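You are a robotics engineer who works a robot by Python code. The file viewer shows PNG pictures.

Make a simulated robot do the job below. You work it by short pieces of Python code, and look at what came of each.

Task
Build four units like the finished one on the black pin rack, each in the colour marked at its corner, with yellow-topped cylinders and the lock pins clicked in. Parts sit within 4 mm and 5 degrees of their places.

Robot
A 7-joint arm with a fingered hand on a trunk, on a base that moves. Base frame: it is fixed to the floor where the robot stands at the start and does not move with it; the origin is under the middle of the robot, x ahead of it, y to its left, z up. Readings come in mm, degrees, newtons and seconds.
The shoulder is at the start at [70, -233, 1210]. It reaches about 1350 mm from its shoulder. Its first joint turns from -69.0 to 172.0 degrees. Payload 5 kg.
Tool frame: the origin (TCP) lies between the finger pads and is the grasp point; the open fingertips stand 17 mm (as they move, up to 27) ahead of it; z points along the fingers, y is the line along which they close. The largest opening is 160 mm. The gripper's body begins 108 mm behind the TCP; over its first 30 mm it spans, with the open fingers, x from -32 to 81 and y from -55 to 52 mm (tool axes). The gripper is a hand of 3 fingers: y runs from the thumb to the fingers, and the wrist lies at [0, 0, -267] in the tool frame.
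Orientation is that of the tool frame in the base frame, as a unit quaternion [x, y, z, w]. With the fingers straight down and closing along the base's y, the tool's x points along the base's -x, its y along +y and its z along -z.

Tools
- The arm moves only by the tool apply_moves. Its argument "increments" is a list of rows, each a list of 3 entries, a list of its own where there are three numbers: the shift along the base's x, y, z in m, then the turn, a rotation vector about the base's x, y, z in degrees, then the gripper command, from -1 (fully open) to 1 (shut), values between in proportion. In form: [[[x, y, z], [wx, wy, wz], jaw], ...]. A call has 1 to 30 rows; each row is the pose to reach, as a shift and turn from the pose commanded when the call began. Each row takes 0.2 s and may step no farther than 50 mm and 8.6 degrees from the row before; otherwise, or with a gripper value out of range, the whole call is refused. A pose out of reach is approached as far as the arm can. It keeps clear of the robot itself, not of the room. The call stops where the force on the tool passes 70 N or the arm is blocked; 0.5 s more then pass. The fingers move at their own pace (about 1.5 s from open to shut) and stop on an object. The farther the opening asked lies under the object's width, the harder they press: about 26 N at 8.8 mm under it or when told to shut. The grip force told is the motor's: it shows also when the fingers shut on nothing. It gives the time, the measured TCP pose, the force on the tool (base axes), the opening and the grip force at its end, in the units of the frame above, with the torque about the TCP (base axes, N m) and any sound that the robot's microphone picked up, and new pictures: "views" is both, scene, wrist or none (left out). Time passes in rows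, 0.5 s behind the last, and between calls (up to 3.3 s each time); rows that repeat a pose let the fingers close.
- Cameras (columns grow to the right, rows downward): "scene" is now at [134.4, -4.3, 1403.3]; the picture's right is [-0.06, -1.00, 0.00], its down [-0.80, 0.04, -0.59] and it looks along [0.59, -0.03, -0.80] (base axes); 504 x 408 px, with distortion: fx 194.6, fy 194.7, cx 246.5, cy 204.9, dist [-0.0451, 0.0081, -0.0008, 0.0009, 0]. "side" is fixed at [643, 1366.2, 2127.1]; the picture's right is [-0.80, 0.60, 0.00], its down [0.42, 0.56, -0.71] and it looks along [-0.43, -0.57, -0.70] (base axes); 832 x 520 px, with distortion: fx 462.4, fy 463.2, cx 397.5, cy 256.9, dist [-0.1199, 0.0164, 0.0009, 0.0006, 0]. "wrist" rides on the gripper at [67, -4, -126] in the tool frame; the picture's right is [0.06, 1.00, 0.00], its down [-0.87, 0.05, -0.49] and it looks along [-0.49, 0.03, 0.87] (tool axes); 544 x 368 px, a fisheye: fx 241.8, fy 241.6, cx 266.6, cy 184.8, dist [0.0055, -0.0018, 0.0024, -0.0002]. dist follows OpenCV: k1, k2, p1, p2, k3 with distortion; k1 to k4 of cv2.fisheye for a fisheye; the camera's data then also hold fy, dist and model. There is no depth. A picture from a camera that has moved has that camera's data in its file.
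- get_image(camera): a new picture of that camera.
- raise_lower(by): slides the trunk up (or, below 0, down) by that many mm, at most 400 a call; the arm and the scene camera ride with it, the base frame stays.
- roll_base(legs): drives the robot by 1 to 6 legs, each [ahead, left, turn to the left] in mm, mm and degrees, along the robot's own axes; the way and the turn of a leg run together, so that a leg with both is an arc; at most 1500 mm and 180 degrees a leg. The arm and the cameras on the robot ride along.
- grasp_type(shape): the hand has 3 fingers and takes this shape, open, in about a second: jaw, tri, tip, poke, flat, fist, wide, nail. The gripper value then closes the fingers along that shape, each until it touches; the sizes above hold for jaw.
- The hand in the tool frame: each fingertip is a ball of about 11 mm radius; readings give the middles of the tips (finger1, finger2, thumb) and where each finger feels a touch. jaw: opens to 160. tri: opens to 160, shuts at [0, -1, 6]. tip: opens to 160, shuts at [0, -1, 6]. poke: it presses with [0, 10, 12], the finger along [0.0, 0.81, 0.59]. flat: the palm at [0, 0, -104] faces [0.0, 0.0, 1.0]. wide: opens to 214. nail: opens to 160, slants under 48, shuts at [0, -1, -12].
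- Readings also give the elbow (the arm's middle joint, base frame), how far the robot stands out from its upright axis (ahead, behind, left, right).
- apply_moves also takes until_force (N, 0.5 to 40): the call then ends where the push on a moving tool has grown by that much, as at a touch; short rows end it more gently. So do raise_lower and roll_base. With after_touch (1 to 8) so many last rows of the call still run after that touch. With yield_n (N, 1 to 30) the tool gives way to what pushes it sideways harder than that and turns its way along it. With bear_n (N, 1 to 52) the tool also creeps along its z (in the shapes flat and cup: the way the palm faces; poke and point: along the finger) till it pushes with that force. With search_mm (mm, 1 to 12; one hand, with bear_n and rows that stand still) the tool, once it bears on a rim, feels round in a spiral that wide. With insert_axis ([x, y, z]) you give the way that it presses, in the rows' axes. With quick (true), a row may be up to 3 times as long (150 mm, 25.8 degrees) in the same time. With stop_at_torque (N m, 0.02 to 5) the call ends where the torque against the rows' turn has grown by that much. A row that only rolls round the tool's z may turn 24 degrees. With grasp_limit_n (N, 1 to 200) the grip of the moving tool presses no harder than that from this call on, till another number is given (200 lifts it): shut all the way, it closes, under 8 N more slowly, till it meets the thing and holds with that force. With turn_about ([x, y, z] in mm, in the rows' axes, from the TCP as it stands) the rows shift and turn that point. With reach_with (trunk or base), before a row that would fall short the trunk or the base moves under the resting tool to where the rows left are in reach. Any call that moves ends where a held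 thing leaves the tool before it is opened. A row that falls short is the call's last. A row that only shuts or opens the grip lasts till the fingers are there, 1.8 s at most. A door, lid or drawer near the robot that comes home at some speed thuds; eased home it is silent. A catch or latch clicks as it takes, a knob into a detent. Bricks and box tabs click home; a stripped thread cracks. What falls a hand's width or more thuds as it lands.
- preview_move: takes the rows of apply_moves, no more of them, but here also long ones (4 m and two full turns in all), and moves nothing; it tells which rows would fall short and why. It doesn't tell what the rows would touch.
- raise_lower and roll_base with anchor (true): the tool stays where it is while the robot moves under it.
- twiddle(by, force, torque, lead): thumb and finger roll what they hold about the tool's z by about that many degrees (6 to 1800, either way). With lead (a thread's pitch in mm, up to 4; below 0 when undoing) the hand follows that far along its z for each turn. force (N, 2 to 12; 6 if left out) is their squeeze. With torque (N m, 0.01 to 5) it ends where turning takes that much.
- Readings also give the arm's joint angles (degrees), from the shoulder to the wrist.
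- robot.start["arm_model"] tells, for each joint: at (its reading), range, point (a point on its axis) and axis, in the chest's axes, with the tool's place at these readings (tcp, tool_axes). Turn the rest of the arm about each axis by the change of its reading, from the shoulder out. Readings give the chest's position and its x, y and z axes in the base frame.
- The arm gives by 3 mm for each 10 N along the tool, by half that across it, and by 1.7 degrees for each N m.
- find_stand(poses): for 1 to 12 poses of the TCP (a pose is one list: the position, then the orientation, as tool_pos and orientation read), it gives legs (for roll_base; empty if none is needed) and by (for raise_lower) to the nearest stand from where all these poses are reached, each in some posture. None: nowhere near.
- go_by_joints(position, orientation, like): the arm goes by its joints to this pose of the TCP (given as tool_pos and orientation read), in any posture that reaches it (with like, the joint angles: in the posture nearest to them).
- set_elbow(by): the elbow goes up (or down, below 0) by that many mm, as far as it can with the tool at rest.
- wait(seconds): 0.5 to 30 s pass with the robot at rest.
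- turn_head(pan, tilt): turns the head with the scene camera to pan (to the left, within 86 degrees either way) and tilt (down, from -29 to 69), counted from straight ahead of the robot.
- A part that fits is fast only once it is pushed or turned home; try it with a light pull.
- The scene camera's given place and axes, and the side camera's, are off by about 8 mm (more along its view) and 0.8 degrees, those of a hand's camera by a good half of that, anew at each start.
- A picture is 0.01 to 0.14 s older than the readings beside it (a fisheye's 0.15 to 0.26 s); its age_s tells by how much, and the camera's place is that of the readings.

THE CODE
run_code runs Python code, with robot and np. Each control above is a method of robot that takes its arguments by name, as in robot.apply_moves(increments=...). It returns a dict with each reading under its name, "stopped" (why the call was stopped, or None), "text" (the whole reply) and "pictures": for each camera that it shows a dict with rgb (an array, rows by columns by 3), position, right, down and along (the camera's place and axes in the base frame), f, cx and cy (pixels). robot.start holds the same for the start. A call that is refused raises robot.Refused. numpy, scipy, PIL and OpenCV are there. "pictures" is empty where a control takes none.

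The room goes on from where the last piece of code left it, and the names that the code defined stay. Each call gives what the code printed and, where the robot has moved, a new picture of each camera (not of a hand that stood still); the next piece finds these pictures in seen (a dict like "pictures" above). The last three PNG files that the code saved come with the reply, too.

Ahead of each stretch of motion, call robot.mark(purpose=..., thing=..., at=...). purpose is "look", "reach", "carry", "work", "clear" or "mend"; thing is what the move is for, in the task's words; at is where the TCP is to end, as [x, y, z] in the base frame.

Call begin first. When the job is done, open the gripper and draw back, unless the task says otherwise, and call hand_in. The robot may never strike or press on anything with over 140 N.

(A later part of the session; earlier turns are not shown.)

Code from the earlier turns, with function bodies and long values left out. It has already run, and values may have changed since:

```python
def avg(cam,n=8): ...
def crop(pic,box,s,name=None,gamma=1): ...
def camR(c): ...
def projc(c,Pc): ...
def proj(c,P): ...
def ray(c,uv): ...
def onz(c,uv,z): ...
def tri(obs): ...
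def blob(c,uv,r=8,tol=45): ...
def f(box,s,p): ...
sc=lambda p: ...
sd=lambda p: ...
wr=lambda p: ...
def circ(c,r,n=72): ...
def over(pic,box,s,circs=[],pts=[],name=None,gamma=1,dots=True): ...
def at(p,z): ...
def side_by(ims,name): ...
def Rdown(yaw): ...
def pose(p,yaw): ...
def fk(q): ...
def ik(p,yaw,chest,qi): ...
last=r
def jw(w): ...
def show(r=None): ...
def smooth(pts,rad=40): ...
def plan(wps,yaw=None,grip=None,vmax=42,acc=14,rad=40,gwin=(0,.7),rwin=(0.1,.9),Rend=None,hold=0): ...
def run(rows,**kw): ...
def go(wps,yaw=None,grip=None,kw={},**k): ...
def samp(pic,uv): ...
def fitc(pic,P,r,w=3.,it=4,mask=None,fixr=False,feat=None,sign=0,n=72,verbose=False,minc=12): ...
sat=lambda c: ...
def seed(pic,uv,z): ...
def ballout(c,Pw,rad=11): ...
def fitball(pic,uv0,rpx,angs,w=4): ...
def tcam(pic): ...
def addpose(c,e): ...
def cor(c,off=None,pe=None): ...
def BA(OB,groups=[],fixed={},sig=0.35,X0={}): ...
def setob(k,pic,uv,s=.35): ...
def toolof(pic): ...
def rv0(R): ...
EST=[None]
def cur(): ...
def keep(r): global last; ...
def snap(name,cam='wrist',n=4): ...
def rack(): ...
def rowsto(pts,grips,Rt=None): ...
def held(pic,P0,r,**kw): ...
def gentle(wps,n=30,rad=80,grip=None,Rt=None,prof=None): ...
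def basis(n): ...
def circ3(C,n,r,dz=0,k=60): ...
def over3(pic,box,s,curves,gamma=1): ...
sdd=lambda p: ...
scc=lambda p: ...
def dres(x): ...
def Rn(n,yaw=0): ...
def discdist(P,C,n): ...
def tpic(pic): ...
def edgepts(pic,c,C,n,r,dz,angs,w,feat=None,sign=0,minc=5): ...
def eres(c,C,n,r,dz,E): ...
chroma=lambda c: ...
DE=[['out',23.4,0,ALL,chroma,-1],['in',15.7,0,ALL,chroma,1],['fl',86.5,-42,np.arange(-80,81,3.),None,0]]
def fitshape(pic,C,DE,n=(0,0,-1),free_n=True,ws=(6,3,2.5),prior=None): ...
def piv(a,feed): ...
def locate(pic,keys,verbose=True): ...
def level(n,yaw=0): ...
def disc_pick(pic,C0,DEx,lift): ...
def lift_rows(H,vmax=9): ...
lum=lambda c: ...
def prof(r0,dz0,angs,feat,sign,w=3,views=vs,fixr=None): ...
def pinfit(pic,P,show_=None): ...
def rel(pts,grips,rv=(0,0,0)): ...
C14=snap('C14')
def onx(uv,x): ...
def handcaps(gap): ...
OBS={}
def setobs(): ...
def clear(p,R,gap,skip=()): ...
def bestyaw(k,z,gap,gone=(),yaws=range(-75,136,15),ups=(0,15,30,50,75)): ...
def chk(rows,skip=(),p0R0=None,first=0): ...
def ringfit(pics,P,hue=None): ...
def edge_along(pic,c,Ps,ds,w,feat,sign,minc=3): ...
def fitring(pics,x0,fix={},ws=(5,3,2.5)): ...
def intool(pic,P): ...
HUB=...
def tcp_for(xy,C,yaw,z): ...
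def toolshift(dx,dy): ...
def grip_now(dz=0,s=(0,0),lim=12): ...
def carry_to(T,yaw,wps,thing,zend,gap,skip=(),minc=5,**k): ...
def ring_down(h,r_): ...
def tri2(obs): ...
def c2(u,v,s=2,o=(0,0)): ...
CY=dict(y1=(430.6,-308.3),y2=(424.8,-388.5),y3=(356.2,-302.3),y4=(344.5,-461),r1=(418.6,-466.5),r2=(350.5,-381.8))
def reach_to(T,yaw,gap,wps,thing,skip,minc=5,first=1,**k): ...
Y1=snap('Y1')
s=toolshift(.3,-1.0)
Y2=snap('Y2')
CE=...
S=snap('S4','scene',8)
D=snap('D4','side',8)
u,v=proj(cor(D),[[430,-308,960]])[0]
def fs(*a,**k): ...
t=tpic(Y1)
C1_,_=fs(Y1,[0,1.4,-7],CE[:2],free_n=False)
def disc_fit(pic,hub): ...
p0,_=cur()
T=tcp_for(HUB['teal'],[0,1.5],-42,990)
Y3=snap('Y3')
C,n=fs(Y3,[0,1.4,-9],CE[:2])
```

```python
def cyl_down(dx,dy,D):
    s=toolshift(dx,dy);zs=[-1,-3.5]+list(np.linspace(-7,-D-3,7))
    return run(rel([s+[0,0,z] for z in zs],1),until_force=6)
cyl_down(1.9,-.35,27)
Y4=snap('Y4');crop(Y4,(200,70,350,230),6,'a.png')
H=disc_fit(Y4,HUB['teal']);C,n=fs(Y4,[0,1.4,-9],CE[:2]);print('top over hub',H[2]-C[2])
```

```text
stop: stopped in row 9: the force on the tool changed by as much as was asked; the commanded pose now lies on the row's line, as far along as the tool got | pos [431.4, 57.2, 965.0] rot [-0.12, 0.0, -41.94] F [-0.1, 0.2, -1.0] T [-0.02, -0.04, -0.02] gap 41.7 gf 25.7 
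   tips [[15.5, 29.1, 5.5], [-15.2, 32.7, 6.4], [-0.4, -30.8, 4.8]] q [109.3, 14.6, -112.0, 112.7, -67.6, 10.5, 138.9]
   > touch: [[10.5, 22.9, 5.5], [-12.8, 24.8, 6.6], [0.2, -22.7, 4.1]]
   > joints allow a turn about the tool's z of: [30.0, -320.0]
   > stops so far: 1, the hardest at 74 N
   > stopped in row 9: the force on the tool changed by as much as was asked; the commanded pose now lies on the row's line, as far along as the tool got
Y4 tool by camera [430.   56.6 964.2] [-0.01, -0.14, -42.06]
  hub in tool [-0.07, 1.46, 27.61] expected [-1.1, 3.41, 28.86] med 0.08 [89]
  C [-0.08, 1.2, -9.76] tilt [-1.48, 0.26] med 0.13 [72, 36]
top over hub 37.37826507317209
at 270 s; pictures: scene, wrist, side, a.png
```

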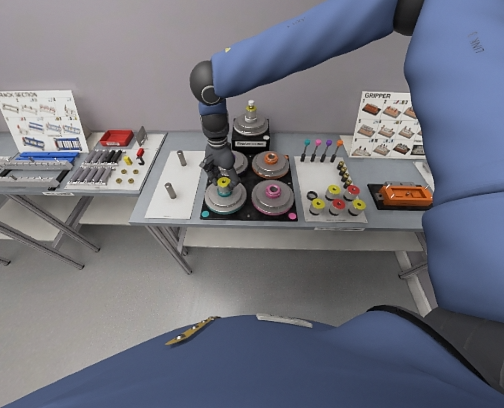

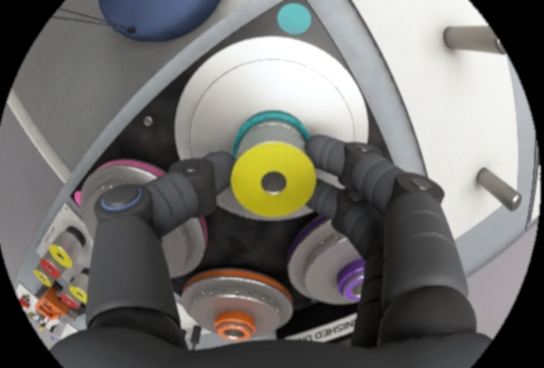

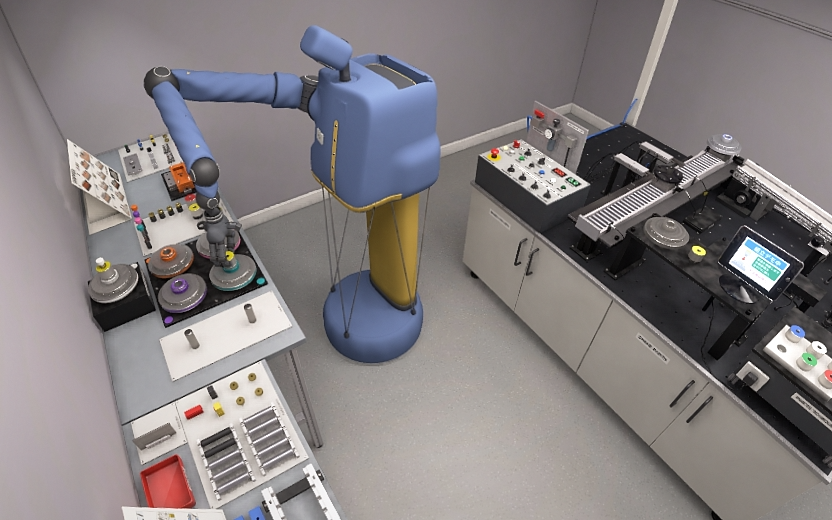

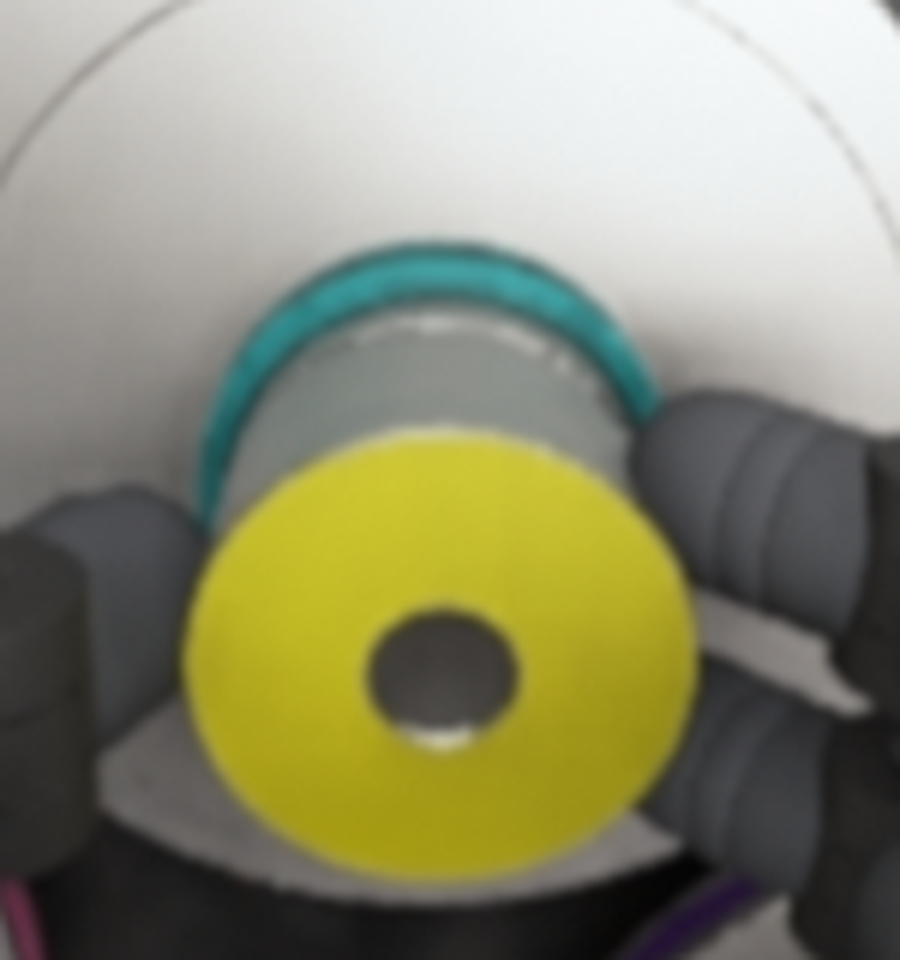

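```python
HUB['teal']=np.array([432.6,57.9])
OBS['hT'].append((*HUB['teal'],24.5,935,973))
CY['y2']=(423.8,-389.3)
robot.mark(purpose='clear',thing='yellow-topped cylinder',at=[431,57,1005])
run(rel([[0,0,0]],[jw(66)]))
T=tcp_for(CY['y2'],[.2,1.4],-48,905)
p0,_=cur()
reach_to(T,-48,66,[[p0[0],p0[1],1016],[T[0],T[1]+60,1005],[T[0],T[1],960]],'yellow-topped cylinder',['y2'],rwin=(.1,.7),rad=30)
Y5=snap('Y5');crop(Y5,(0,0,544,368),2,'a.png')
C,n=fs(Y5,[0,1.4,-7],CE[:2],free_n=False)
```

```text
stop: None | pos [430.7, 56.4, 963.1] rot [-0.23, 0.0, -41.94] F [0.3, -0.4, 0.5] T [-0.02, 0.0, -0.01] gap 65.2 gf 0.0 
   tips [[14.8, 43.0, 5.7], [-15.3, 43.1, 6.2], [0.0, -43.7, 4.8]] q [109.3, 14.6, -112.1, 112.6, -67.6, 10.6, 138.8]
   > mean force: [-0.04, 0.61, 0.22]
   > joints allow a turn about the tool's z of: [30.0, -320.0]
   > stops so far: 1, the hardest at 74 N
19 (8.1, 'hT', 1)
stop: None | pos [421.1, -389.3, 904.1] rot [0.0, 0.0, -48.05] F [-0.4, -0.1, -0.7] T [0.0, 0.01, -0.01] gap 65.5 gf 0.0 
   tips [[14.8, 43.0, 5.7], [-15.3, 43.1, 6.2], [0.0, -43.7, 4.8]] q [113.2, 58.4, -126.9, 119.4, -69.9, 2.1, 105.9]
   > joints allow a turn about the tool's z of: [60.0, -280.0]
   > stops so far: 1, the hardest at 74 N
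Y5 tool by camera [ 421.  -389.   904.3] [0.05, 0.04, -48.1]
  C [-0.64, 1.5, -7.67] tilt [-0.0, 0.0] med 0.16 [72, 36]
at 275 s; pictures: scene, wrist, side, a.png
```

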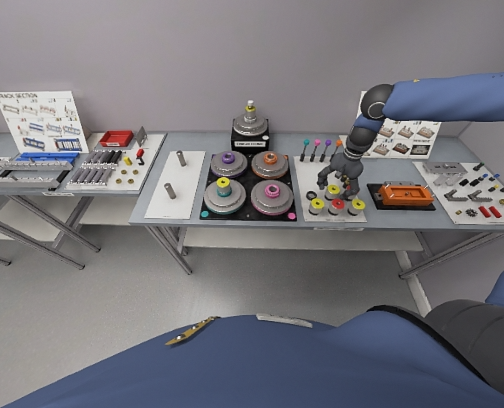

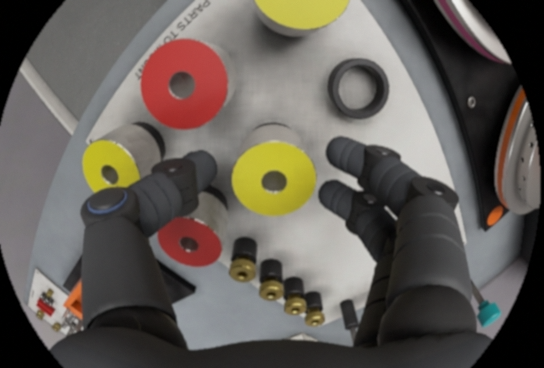

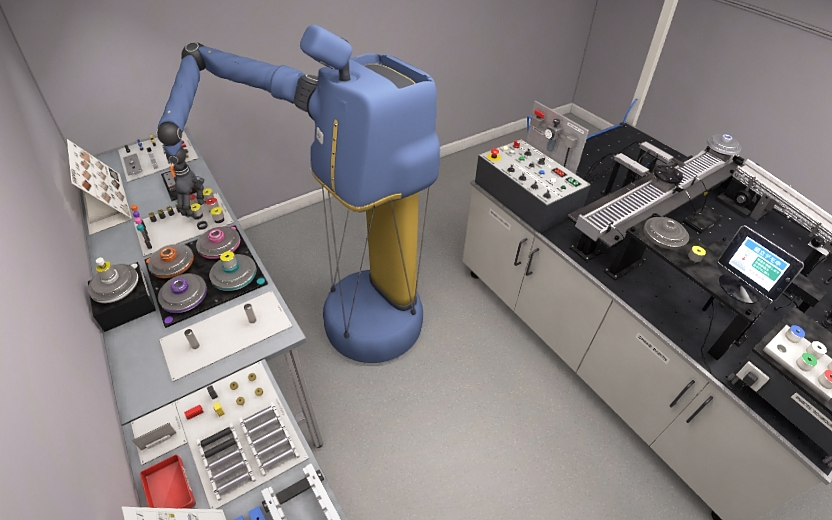

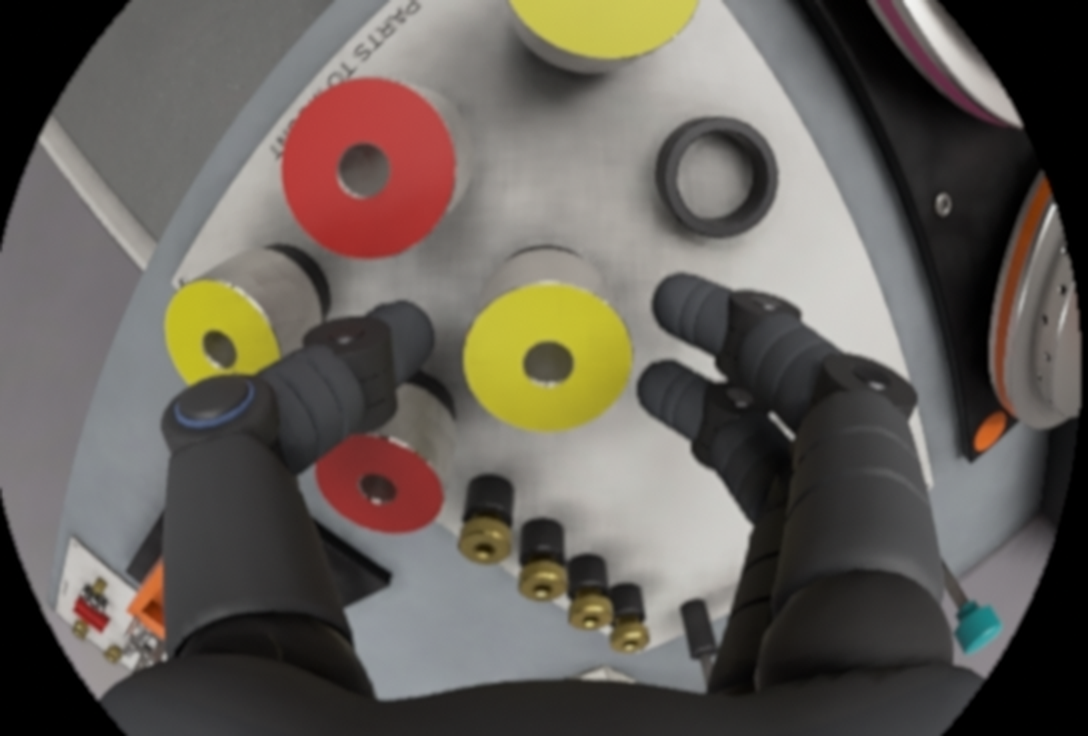

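```python
for k in ['y4','r2','y3']: print(k,fitc(Y5,[*CY[k],912],24.05,feat=sat,sign=-1,w=5,fixr=True)[:2])
print('y3',fitc(Y1,[*CY['y3'],912],24.05,feat=sat,sign=-1,w=5)[:2])
def cyl_carry(key,name,yaw,mid=[]):
    e=EST[0];run(rel([[0,0,0]],1),grasp_limit_n=200);assert 36<last['finger_gap']<47
    EST[0]=e;OBS[key]=[(*CY[key],21,855,877)]
    p0,_=cur();T=tcp_for(HUB[name],[0,1.4],yaw,990)
    carry_to(T,yaw,[[p0[0],p0[1],1006]]+mid+[[T[0],T[1],1008]],'yellow-topped cylinder',964,44,hold=2,acc=8,rad=30)
    P=snap('Y_'+name);crop(P,(0,0,544,368),2,'a.png')
    H=disc_fit(P,HUB[name]);C,n=fs(P,[0,1.4,-9],CE[:2]);C0,_=fs(P,[0,1.4,-9],CE[:2],free_n=False);return P,H,C,n
P,H,C,n=cyl_carry('y2','purple',-48)
```

```text
y4 (array([ 343.4, -460.7,  912. ]), 24.05)
r2 (array([ 349.3, -382.6,  912. ]), 24.05)
y3 (array([ 355.4, -304.6,  912. ]), 24.05)
y3 (array([ 355. , -303.5,  912. ]), np.float64(24.02738774853673))
stop: None | pos [421.1, -389.1, 903.9] rot [0.0, 0.0, -48.05] F [0.9, -0.5, -0.1] T [-0.01, 0.0, 0.03] gap 41.2 gf 26.1 
   tips [[15.1, 29.9, 6.2], [-14.8, 31.8, 6.6], [0.6, -30.8, 3.5]] q [113.2, 58.5, -126.9, 119.4, -69.8, 2.0, 105.9]
   > mean force: [0.32, 0.14, 0.26]
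   > touch: [[12.4, 23.8, 5.7], [-12.5, 25.0, 6.2], [0.0, -23.1, 4.0]]
   > joints allow a turn about the tool's z of: [60.0, -280.0]
   > stops so far: 1, the hardest at 74 N
22 (15.4, 'y2', 0)
stop: None | pos [626.8, 41.5, 990.6] rot [0.0, 0.12, -48.05] F [-0.1, 0.0, -1.5] T [0.0, 0.03, 0.0] gap 41.2 gf 25.7 
   tips [[15.1, 29.9, 6.2], [-14.8, 31.8, 6.6], [0.6, -30.8, 3.5]] q [108.1, 11.3, -114.6, 84.7, -70.8, 19.4, 121.3]
   > mean force: [0.09, 0.24, -1.93]
   > touch: [[12.8, 23.1, 5.7], [-11.7, 24.9, 6.7], [0.4, -22.2, 3.8]]
   > joints allow a turn about the tool's z of: [50.0, -310.0]
   > stops so far: 1, the hardest at 74 N
Y_purple tool by camera [625.6  42.9 990.5] [0.06, 0.04, -48.13]
  hub in tool [2.09, 0.24, 55.03] expected [0.5, -0.15, 55.23] med 0.06 [89]
  C [-0.71, 1.56, -8.85] tilt [0.12, 0.7] med 0.16 [72, 36]
  C [-0.72, 1.53, -8.86] tilt [0.0, 0.0] med 0.18 [72, 36]
at 283 s; pictures: scene, wrist, side, a.png
```

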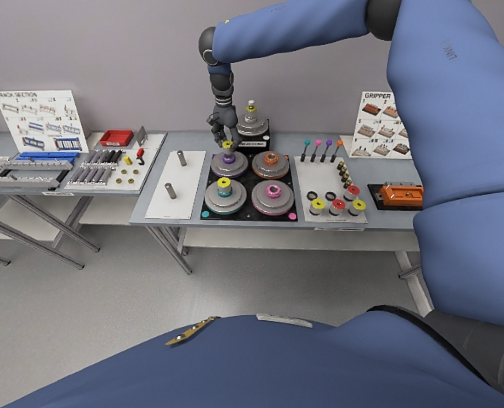

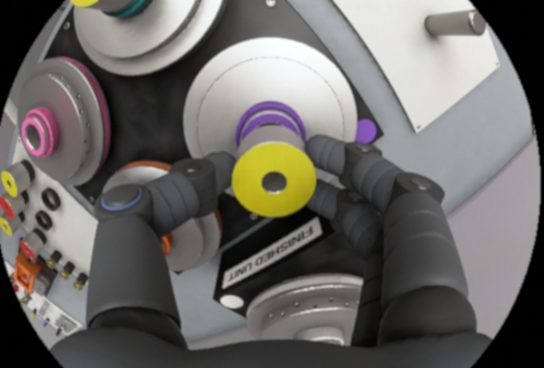

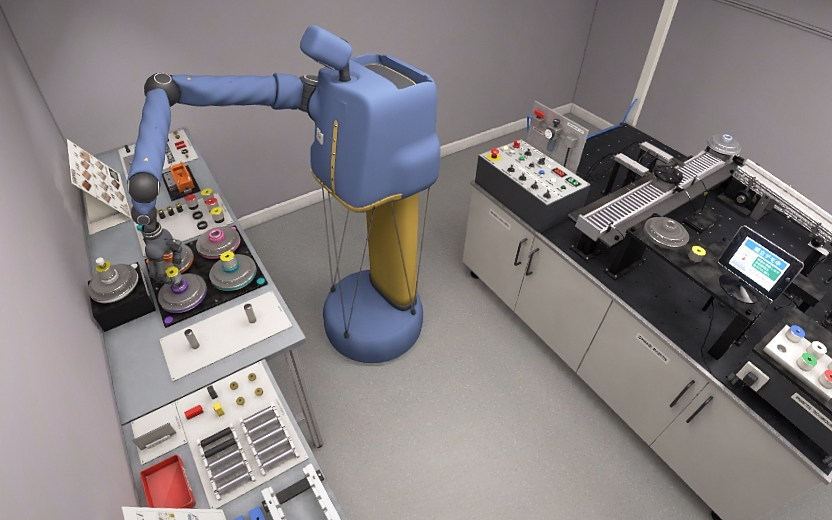

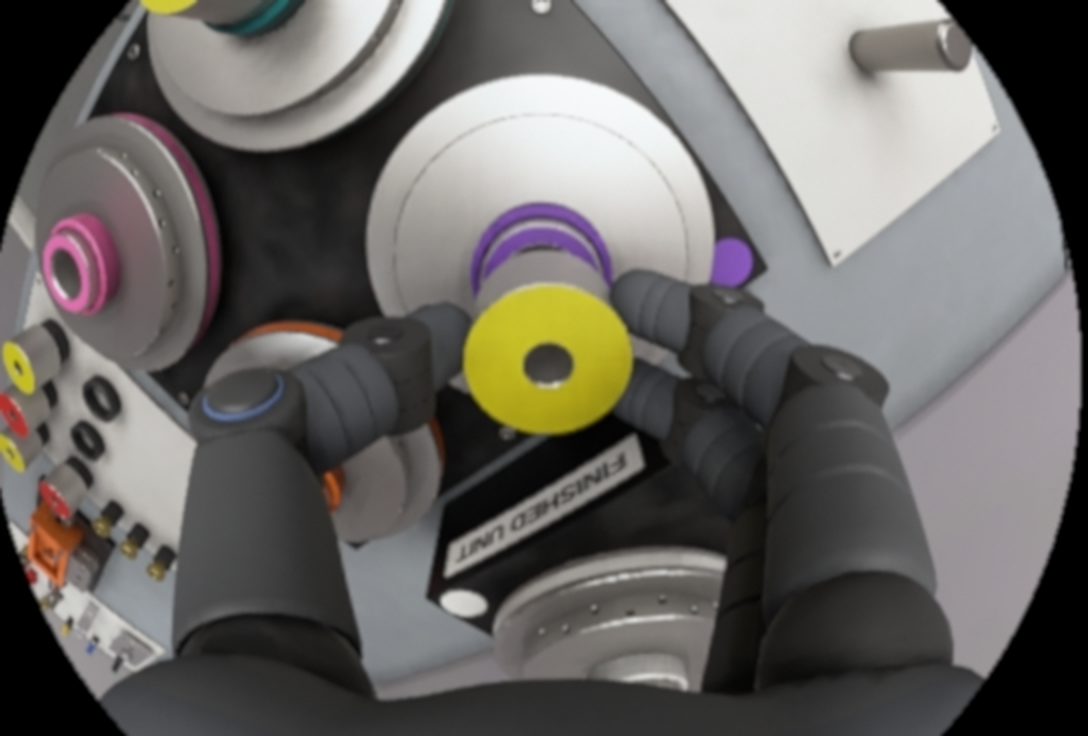

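```python
cyl_down(2.5,-1.1,27.5)
Y6=snap('Y6');crop(Y6,(200,70,350,230),6,'a.png')
H=disc_fit(Y6,HUB['purple']);C,n=fs(Y6,[0,1.4,-9],CE[:2]);print('top over hub',H[2]-C[2])
CY['y3']=(355.1,-303.7);CY['y4']=(343.4,-460.7);CY['r2']=(349.3,-382.6);CY['r1']=(417.3,-467)
for k in ['y3','y4','r2','r1']: OBS[k]=[(*CY[k],24.3,855,912.5)]
OBS['hP'].append((*HUB['purple'],24.5,935,973))
for k,g in [('y3',()),('y4',('y3',))]:
    b=bestyaw(k,905,64,g,yaws=range(-80,150,5));print(k,[(t[0],t[1]) for t in b if t[1]>3])
def pv(P,yaw):
    p0,R0=cur();rows=[[((np.array(q,float)-p0)/1000).tolist(),(Rdown(y_)*R0.inv()).as_rotvec(degrees=True).tolist(),0] for q,y_ in zip(P,yaw)]
    print(robot.preview_move(increments=rows)['text'])
pv([[625,43,1015],[355,-303,1000],[355,-303,905]],[-48,-48,-48])
pv([[625,43,1015],[343,-460,1000],[343,-460,905]],[-48,45,45])
pv([[625,43,1015],[343,-460,1000],[343,-460,905]],[-48,-48,-48])
```

```text
stop: stopped in row 9: the force on the tool changed by as much as was asked; the commanded pose now lies on the row's line, as far along as the tool got | pos [624.1, 43.1, 963.8] rot [0.12, 0.0, -48.05] F [0.6, 0.6, -0.7] T [0.03, -0.03, 0.0] gap 41.4 gf 25.8 
   tips [[15.1, 29.9, 6.2], [-15.5, 31.8, 5.3], [0.6, -30.8, 3.5]] q [106.6, 11.0, -115.4, 84.9, -69.4, 17.8, 121.9]
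   > touch: [[12.3, 22.5, 5.8], [-11.5, 25.1, 5.5], [0.1, -21.8, 4.2]]
   > joints allow a turn about the tool's z of: [50.0, -310.0]
   > stops so far: 1, the hardest at 74 N
   > stopped in row 9: the force on the tool changed by as much as was asked; the commanded pose now lies on the row's line, as far along as the tool got
Y6 tool by camera [621.8  43.1 965.4] [-0.01, 0.04, -48.12]
  hub in tool [-0.96, 0.09, 28.48] expected [-2.18, 2.51, 30.06] med 0.06 [88]
  C [-0.58, 1.35, -9.01] tilt [-1.2, 0.75] med 0.15 [72, 36]
top over hub 37.49391843023421
y3 [(-80, 12.5), (-75, 12.3), (-70, 12.4), (-65, 12.9), (-60, 13.8), (-55, 15.1), (-50, 16.9), (-45, 16.6), (-40, 12.5), (-35, 8.5), (-30, 4.8), (20, 3.7), (25, 7.3), (30, 11.2), (35, 15.3), (40, 19.4), (45, 23.7), (50, 23.6), (55, 21.1), (60, 18.8), (65, 16.9), (70, 15.4), (75, 14.4), (80, 13.7), (85, 13.4), (90, 13.5), (95, 13.9), (100, 14.7), (105, 16.0), (110, 17.6), (115, 18.4), (120, 14.2), (125, 10.1), (130, 6.0)]
y4 [(40, 4.2), (45, 8.2), (50, 8.1), (55, 4.1), (115, 3.9), (120, 7.9), (125, 12.0), (130, 16.2), (135, 15.9), (140, 11.8), (145, 7.8)]
every row is in reach
fingertips at the last pose, as now bent (base frame): [[369.0, -272.0, 898.0], [390.0, -293.0, 898.0], [334.0, -324.0, 900.0]]
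every row is in reach
fingertips at the last pose, as now bent (base frame): [[313.0, -450.0, 898.0], [333.0, -428.0, 898.0], [367.0, -482.0, 900.0]]
every row is in reach
fingertips at the last pose, as now bent (base frame): [[357.0, -429.0, 898.0], [378.0, -450.0, 898.0], [322.0, -481.0, 900.0]]
at 285 s; pictures: scene, wrist, side, a.png
```

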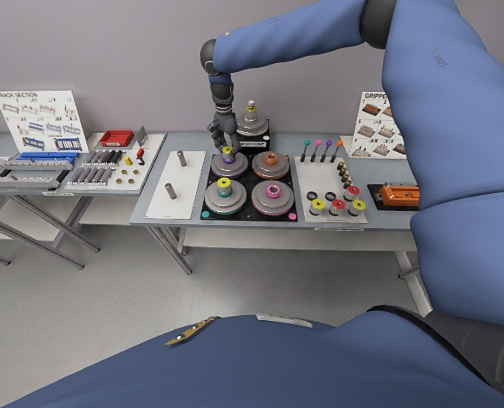

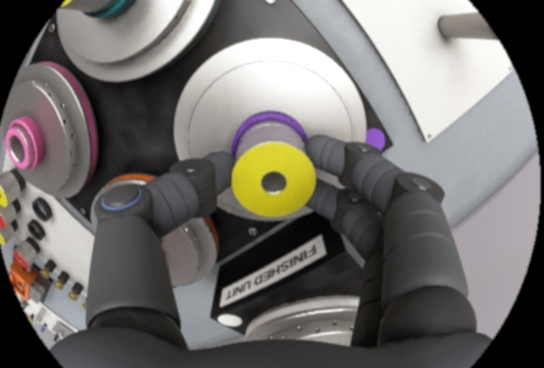

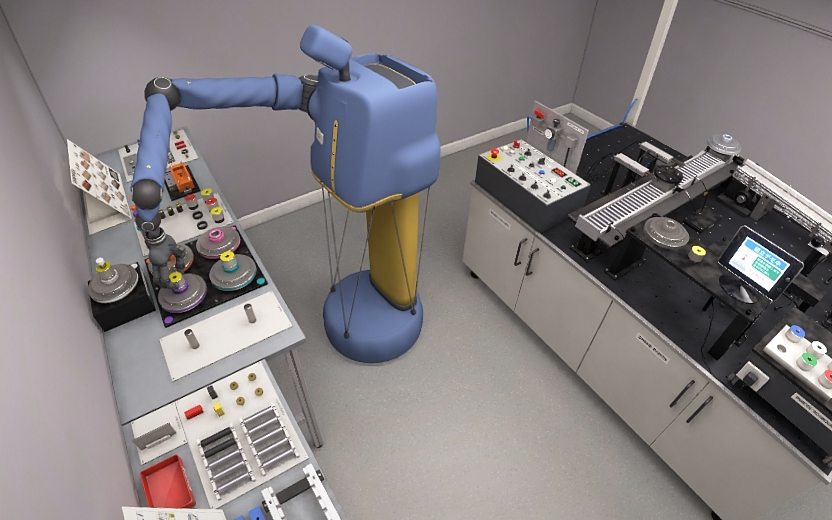

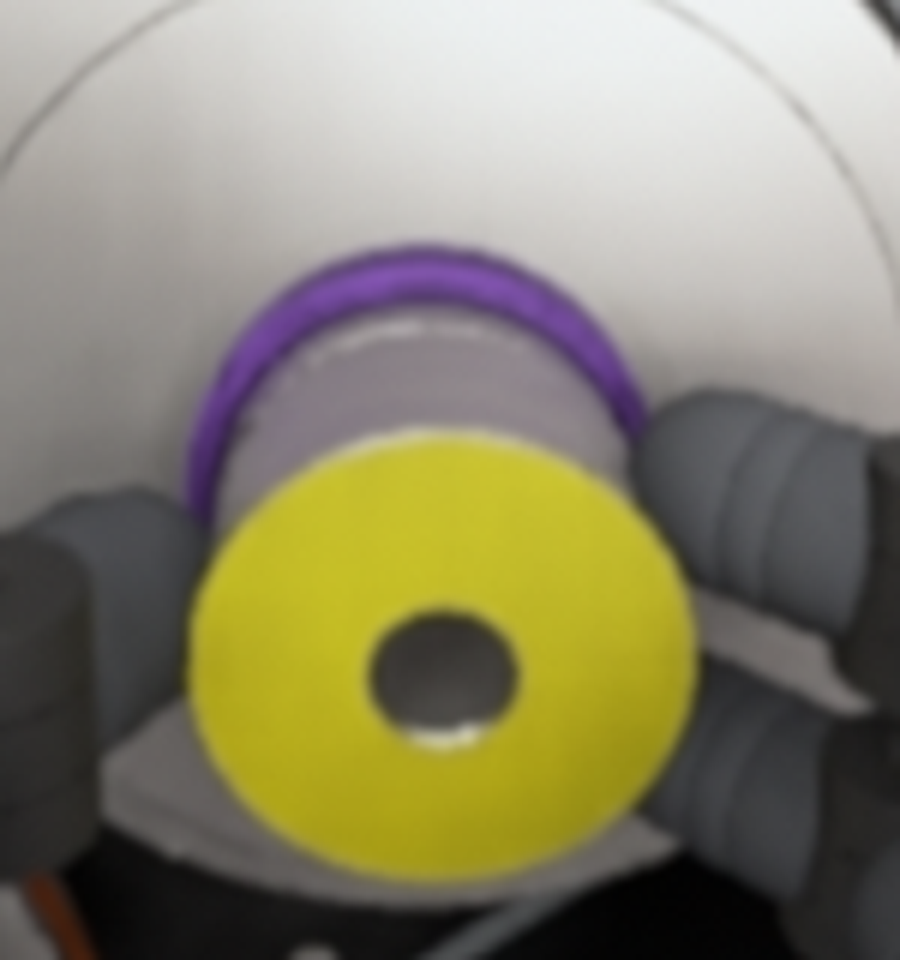

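```python
robot.mark(purpose='clear',thing='yellow-topped cylinder',at=[624,43,1005])
run(rel([[0,0,0]],[jw(66)]))
T=tcp_for(CY['y3'],[0,1.4],47,905)
p0,_=cur()
reach_to(T,47,66,[[p0[0],p0[1],1016],[T[0]+25,T[1]+35,1000],[T[0],T[1],960]],'yellow-topped cylinder',['y3'],rwin=(.1,.85),rad=30)
Y7=snap('Y7');crop(Y7,(0,0,544,368),2,'a.png')
C,n=fs(Y7,[0,1.4,-7],CE[:2],free_n=False)
```

```text
stop: None | pos [623.0, 43.5, 964.4] rot [0.0, 0.0, -48.05] F [-0.3, 0.4, 0.2] T [0.0, 0.0, -0.01] gap 65.7 gf 0.1 
   tips [[15.4, 43.2, 6.0], [-14.6, 42.7, 5.8], [-0.2, -44.7, 3.9]] q [106.5, 11.0, -115.4, 84.9, -69.4, 17.8, 122.0]
   > mean force: [0.27, 0.16, 0.08]
   > joints allow a turn about the tool's z of: [50.0, -310.0]
   > stops so far: 1, the hardest at 74 N
21 (8.7, 'hP', 1)
stop: None | pos [356.1, -305.2, 903.3] rot [0.24, -0.24, 47.03] F [0.7, 0.2, -0.3] T [0.04, -0.01, -0.02] gap 65.7 gf 0.0 
   tips [[15.4, 43.2, 6.0], [-14.6, 42.7, 5.8], [-0.3, -44.7, 5.7]] q [112.0, 53.7, -126.1, 130.0, -67.9, -1.8, 25.2]
   > joints allow a turn about the tool's z of: [140.0, -190.0]
   > stops so far: 1, the hardest at 74 N
Y7 tool by camera [ 357.7 -303.1  903.2] [0.09, -0.19, 46.96]
  C [0.74, 1.07, -8.59] tilt [-0.0, -0.0] med 0.08 [72, 36]
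at 291 s; pictures: scene, wrist, side, a.png
```

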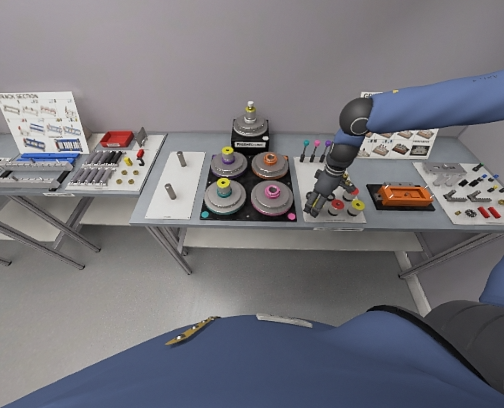

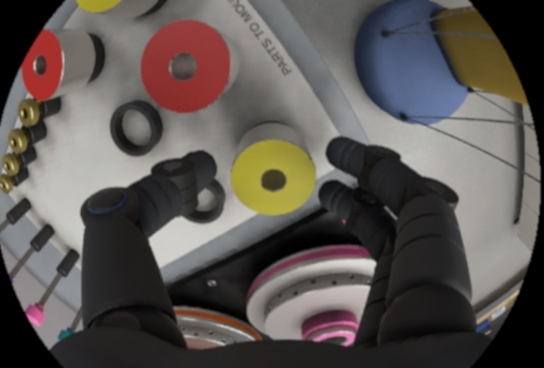

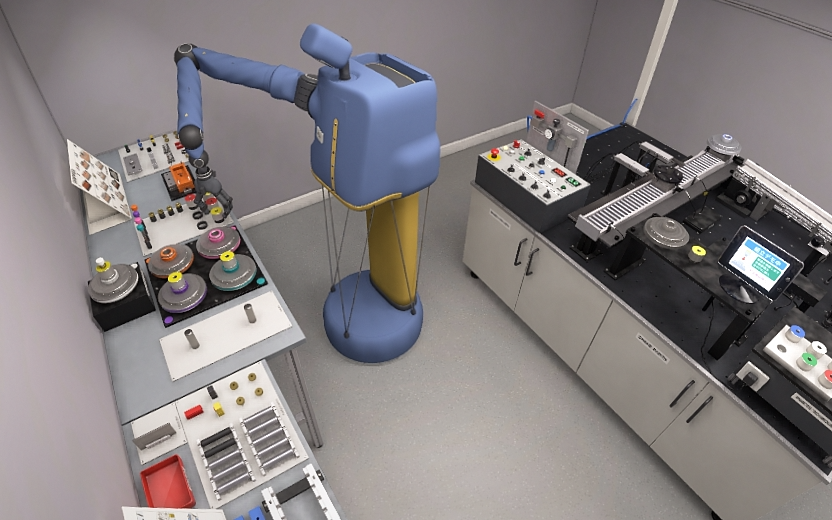

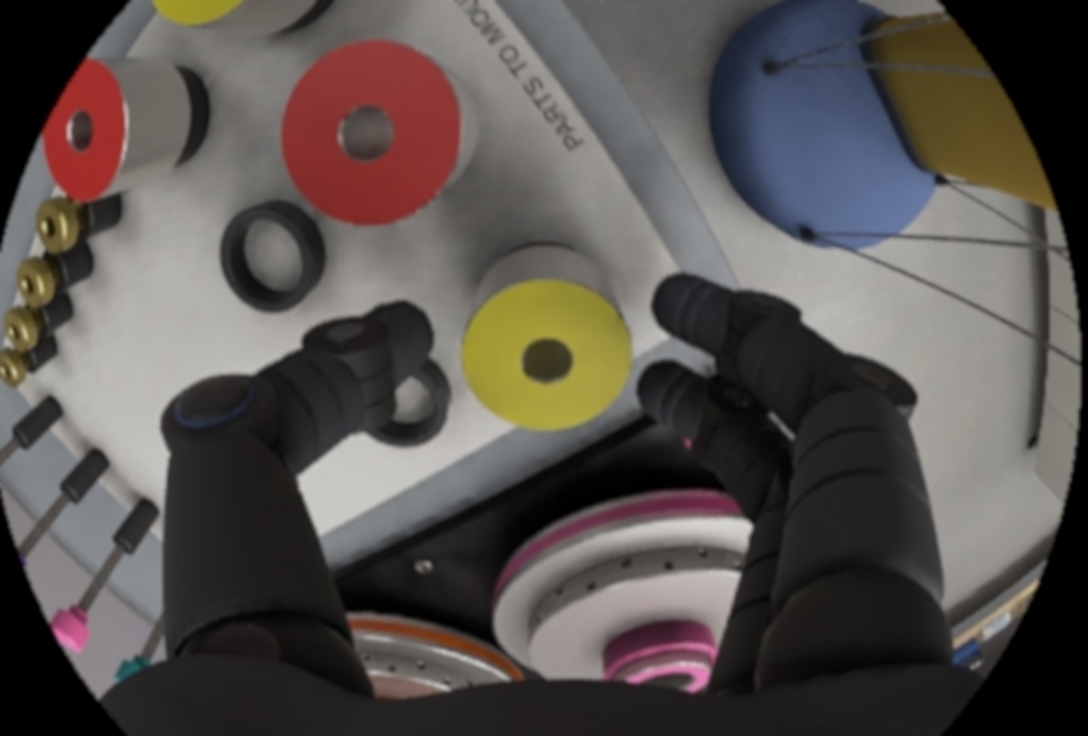

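```python
HUB['purple']=np.array([624.2,43.4])
for k in ['r1','r2']: print(k,fitc(Y7,[*CY[k],912],24.05,feat=sat,sign=-1,w=5,fixr=True)[:2])
EST[0]=((toolof(Y7)[0]+np.array(last['tool_pos']))/2,toolof(Y7)[1])
P,H,C,n=cyl_carry('y3','orange',40)
```

```text
r1 (array([ 417.3, -465.3,  912. ]), 24.05)
r2 (array([ 350.1, -381.2,  912. ]), 24.05)
stop: None | pos [356.1, -305.4, 902.8] rot [0.24, -0.24, 47.03] F [0.2, -0.2, -0.2] T [-0.03, 0.0, -0.02] gap 41.9 gf 25.9 
   tips [[15.5, 30.3, 5.8], [-15.2, 30.3, 5.7], [0.6, -31.9, 4.5]] q [112.0, 53.7, -126.1, 130.0, -67.9, -1.8, 25.2]
   > mean force: [-0.13, 0.08, 0.23]
   > touch: [[12.3, 22.7, 5.2], [-11.6, 23.6, 5.8], [1.0, -22.8, 3.5]]
   > joints allow a turn about the tool's z of: [140.0, -190.0]
   > stops so far: 1, the hardest at 74 N
18 (14.6, 'y3', 0)
stop: None | pos [608.9, -151.7, 992.4] rot [0.12, 0.23, 40.35] F [0.1, 0.6, -2.2] T [-0.07, 0.02, -0.03] gap 41.4 gf 26.3 
   tips [[15.5, 30.3, 5.8], [-15.2, 30.3, 5.7], [0.5, -31.7, 3.4]] q [111.6, 28.3, -119.1, 95.5, -69.9, 16.9, 25.5]
   > mean force: [-0.06, 0.23, -2.54]
   > touch: [[12.4, 22.7, 5.9], [-13.2, 23.5, 6.6], [1.0, -22.1, 4.4]]
   > joints allow a turn about the tool's z of: [150.0, -200.0]
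   > stops so far: 1, the hardest at 74 N
Y_orange tool by camera [ 610.  -150.2  992.2] [0.23, 0.12, 40.25]
  hub in tool [-1.22, -0.81, 55.27] expected [0.63, 0.35, 56.88] med 0.09 [89]
  C [1.28, 0.93, -10.02] tilt [-0.07, 0.03] med 0.12 [72, 36]
  C [1.26, 0.93, -9.97] tilt [-0.0, 0.0] med 0.12 [72, 36]
at 296 s; pictures: scene, wrist, side, a.png
```

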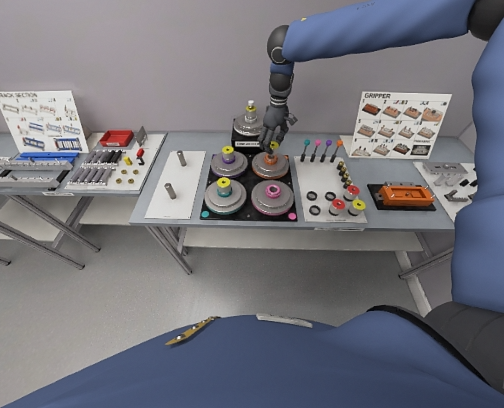

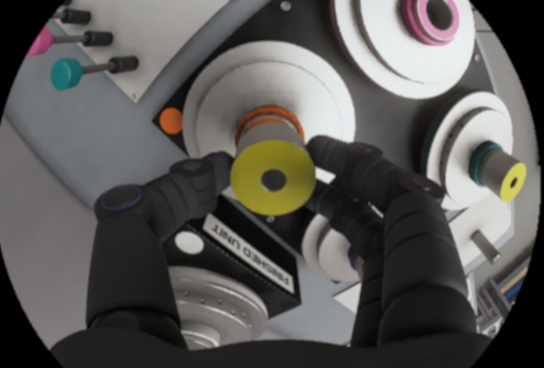

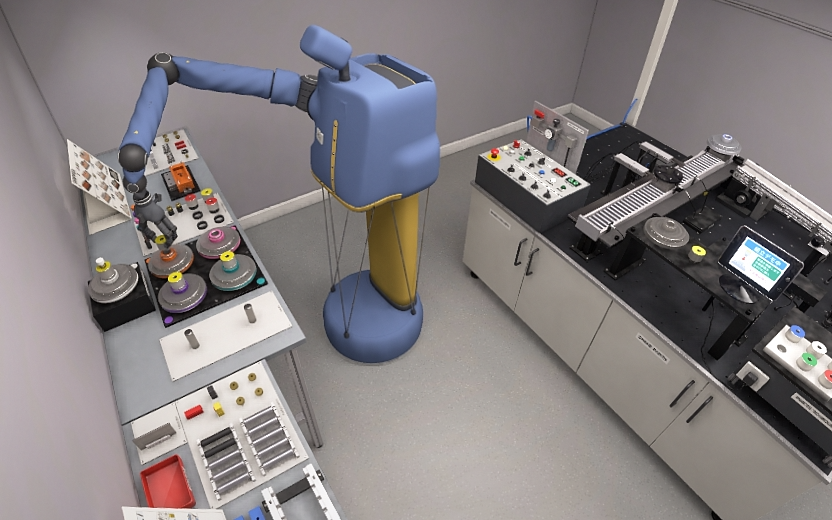

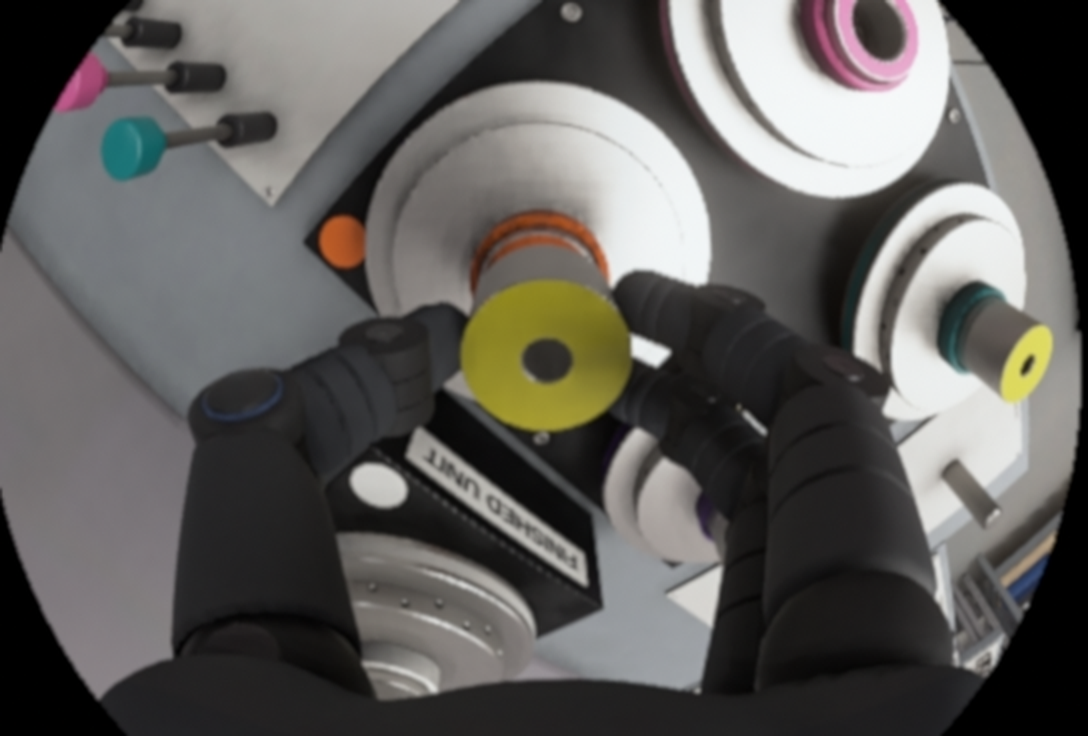

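```python
cyl_down(-2.3,-1.7,28.3)
Y8=snap('Y8');crop(Y8,(200,70,350,230),6,'a.png')
H=disc_fit(Y8,HUB['orange']);C,n=fs(Y8,[1,1,-10],CE[:2]);print('top over hub',H[2]-C[2])
print(toolof(Y8)[0]+toolof(Y8)[1].apply(H),np.array(last['tool_pos'])+toolof(Y8)[1].apply(H))
OBS['hO'].append((*HUB['orange'],24.5,935,973))
CY['y4']=(343.8,-460.2);CY['r2']=(349.7,-382);CY['r1']=(417.3,-466.2)
for k in ['y4','r2','r1']: OBS[k]=[(*CY[k],24.3,855,912.5)]
for z in (905,908): print([t for t in bestyaw('y4',z,62,(),yaws=range(38,58,2))])
```

```text
stop: stopped in row 9: the force on the tool changed by as much as was asked; the commanded pose now lies on the row's line, as far along as the tool got | pos [612.7, -153.0, 962.9] rot [0.12, 0.35, 40.35] F [-1.0, -0.3, -0.6] T [0.07, 0.06, -0.04] gap 41.4 gf 26.0 
   tips [[15.5, 30.3, 5.8], [-14.7, 30.7, 5.6], [0.5, -31.7, 3.4]] q [109.3, 28.1, -119.3, 94.6, -68.8, 15.3, 25.1]
   > touch: [[11.2, 23.1, 5.7], [-11.0, 22.5, 6.1], [0.6, -22.8, 3.9]]
   > joints allow a turn about the tool's z of: [150.0, -200.0]
   > stops so far: 1, the hardest at 74 N
   > stopped in row 9: the force on the tool changed by as much as was asked; the commanded pose now lies on the row's line, as far along as the tool got
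Y8 tool by camera [ 612.8 -151.8  962.6] [0.3, 0.2, 40.27]
  hub in tool [1.23, 1.69, 26.5] expected [1.71, 3.44, 27.35] med 0.11 [89]
  C [1.6, 0.87, -10.15] tilt [-1.36, -0.13] med 0.13 [72, 36]
top over hub 36.65120479799329
[ 610.6 -151.2  936.1] [ 610.5 -152.4  936.4]
[(38, 3.0, 'r2'), (40, 4.5, 'r2'), (42, 6.0, 'r2'), (44, 7.6, 'r2'), (46, 9.2, 'r2'), (48, 9.8, 'r1'), (50, 8.1, 'r1'), (52, 6.6, 'r1'), (54, 5.0, 'r1'), (56, 3.5, 'r1')]
[(38, 3.4, 'r2'), (40, 4.8, 'r2'), (42, 6.3, 'r2'), (44, 7.8, 'r2'), (46, 9.4, 'r2'), (48, 10.1, 'r1'), (50, 8.6, 'r1'), (52, 7.0, 'r1'), (54, 5.5, 'r1'), (56, 4.0, 'r1')]
at 299 s; pictures: scene, wrist, side, a.png
```

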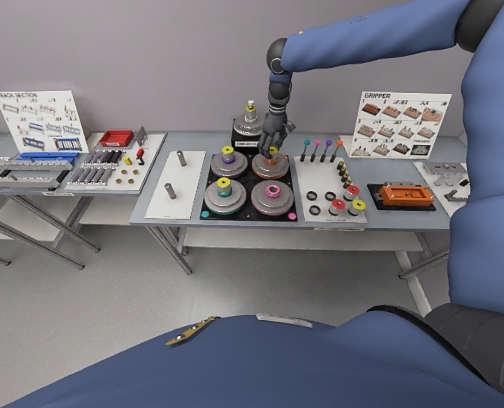

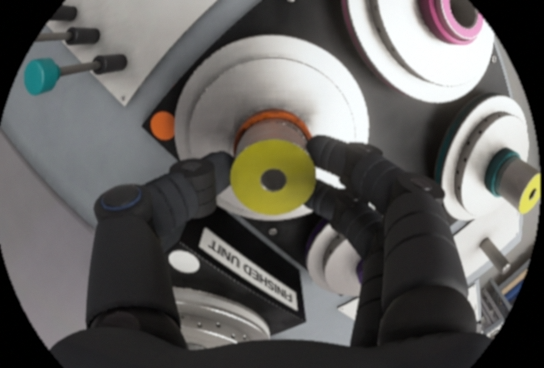

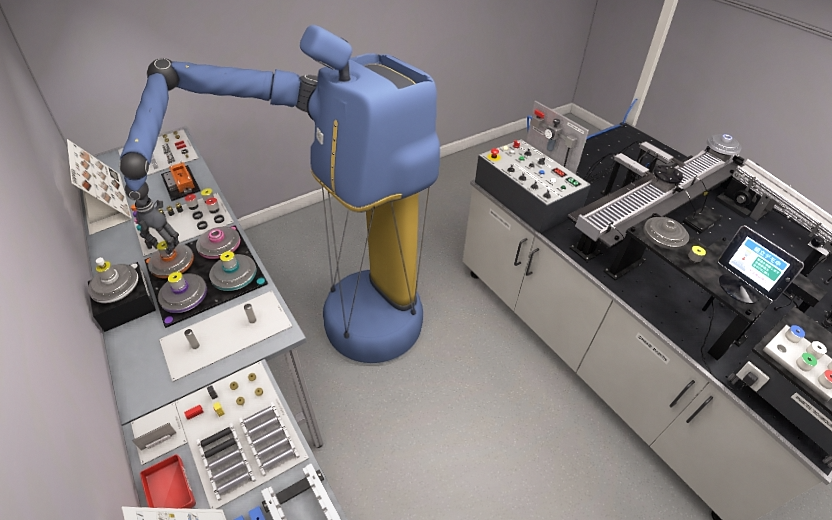

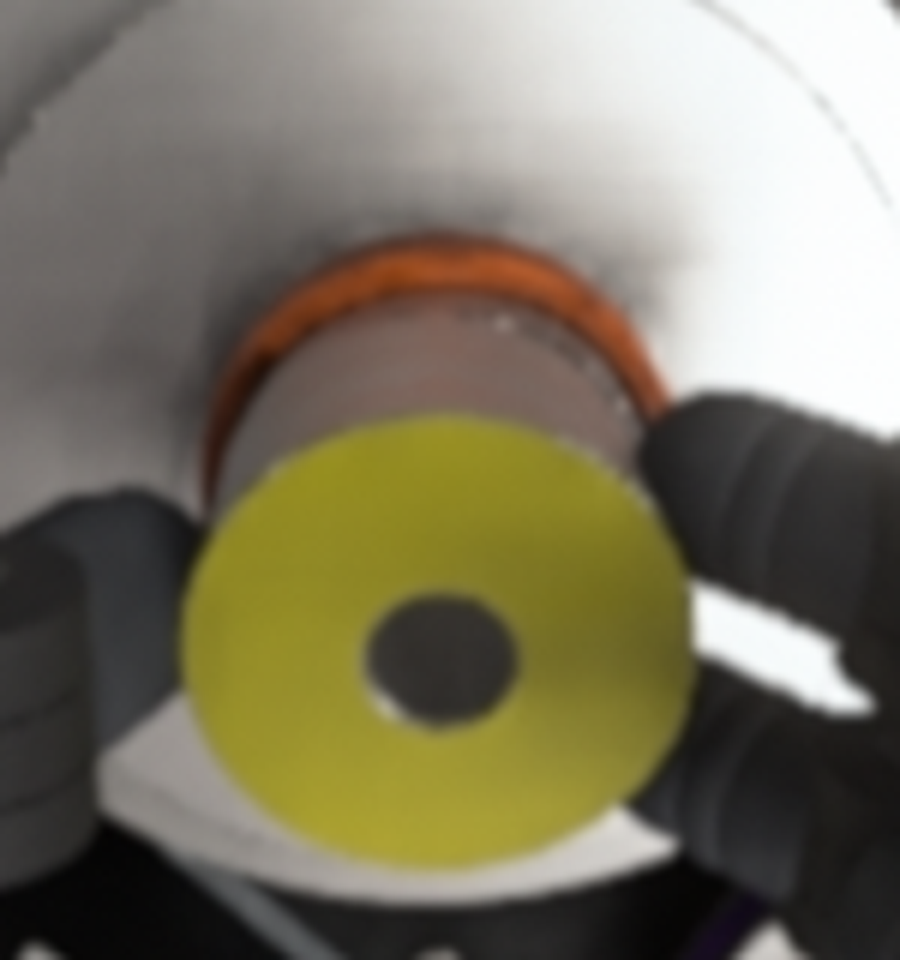

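```python
print('base corner',onz(cor(Y5),[c2(390,578),c2(130,570)],858))
S=snap('S5','scene',4);print('scene',onz(cor(S),[(369,183),(385,212),(437,208)],858),onz(cor(S),[(388,184),(390,200)],900))
OBS['fix']=[(x,-600,45,852,920) for x in (360,400,440)]
HUB['orange']=np.array([610.2,-151.0])
EST[0]=((toolof(Y8)[0]+np.array(last['tool_pos']))/2,toolof(Y8)[1]);e=EST[0]
robot.mark(purpose='clear',thing='yellow-topped cylinder',at=[612,-152,1005])
run(rel([[0,0,0]],[jw(64)]));EST[0]=e
T=tcp_for(CY['y4'],[0,1.4],47.5,905)
p0,_=cur()
reach_to(T,47.5,64,[[p0[0],p0[1],1016],[T[0]+25,T[1]+30,1000],[T[0],T[1],965]],'yellow-topped cylinder',['y4'],rwin=(.1,.85),rad=25,acc=9)
Y9=snap('Y9');crop(Y9,(0,0,544,368),2,'a.png')
C,n=fs(Y9,[0,1.4,-7],CE[:2],free_n=False)
```

```text
base corner [[ 485.5 -583.2  858. ]
 [ 334.2 -816.9  858. ]]
scene [[ 493.4 -591.7  858. ]
 [ 333.5 -591.6  858. ]
 [ 339.8 -826.5  858. ]] [[ 447.2 -635.4  900. ]
 [ 362.7 -602.2  900. ]]
stop: None | pos [612.8, -152.9, 962.4] rot [0.12, 0.23, 40.35] F [-0.5, 0.2, 0.7] T [-0.02, 0.02, -0.01] gap 63.3 gf 0.0 
   tips [[15.6, 42.0, 5.8], [-15.7, 41.5, 5.5], [0.4, -42.5, 5.6]] q [109.3, 28.0, -119.3, 94.6, -68.8, 15.2, 25.1]
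   > mean force: [-0.43, 0.12, 0.45]
   > joints allow a turn about the tool's z of: [150.0, -200.0]
   > stops so far: 1, the hardest at 74 N
18 (5.3, 'hO', 1)
stop: None | pos [344.8, -462.1, 904.3] rot [-0.12, -0.12, 47.39] F [-0.1, -0.2, -0.2] T [-0.01, 0.03, -0.01] gap 63.6 gf 0.1 
   tips [[15.6, 42.0, 5.8], [-15.7, 41.5, 5.5], [0.4, -42.5, 5.6]] q [118.8, 70.6, -131.4, 125.7, -73.4, -1.1, 4.6]
   > joints allow a turn about the tool's z of: [160.0, -170.0]
   > stops so far: 1, the hardest at 74 N
Y9 tool by camera [ 345.8 -460.3  904.1] [-0.12, -0.11, 47.41]
  C [3.86, -0.86, -8.05] tilt [-0.0, -0.0] med 0.11 [72, 36]
at 304 s; pictures: scene, wrist, side, a.png
```

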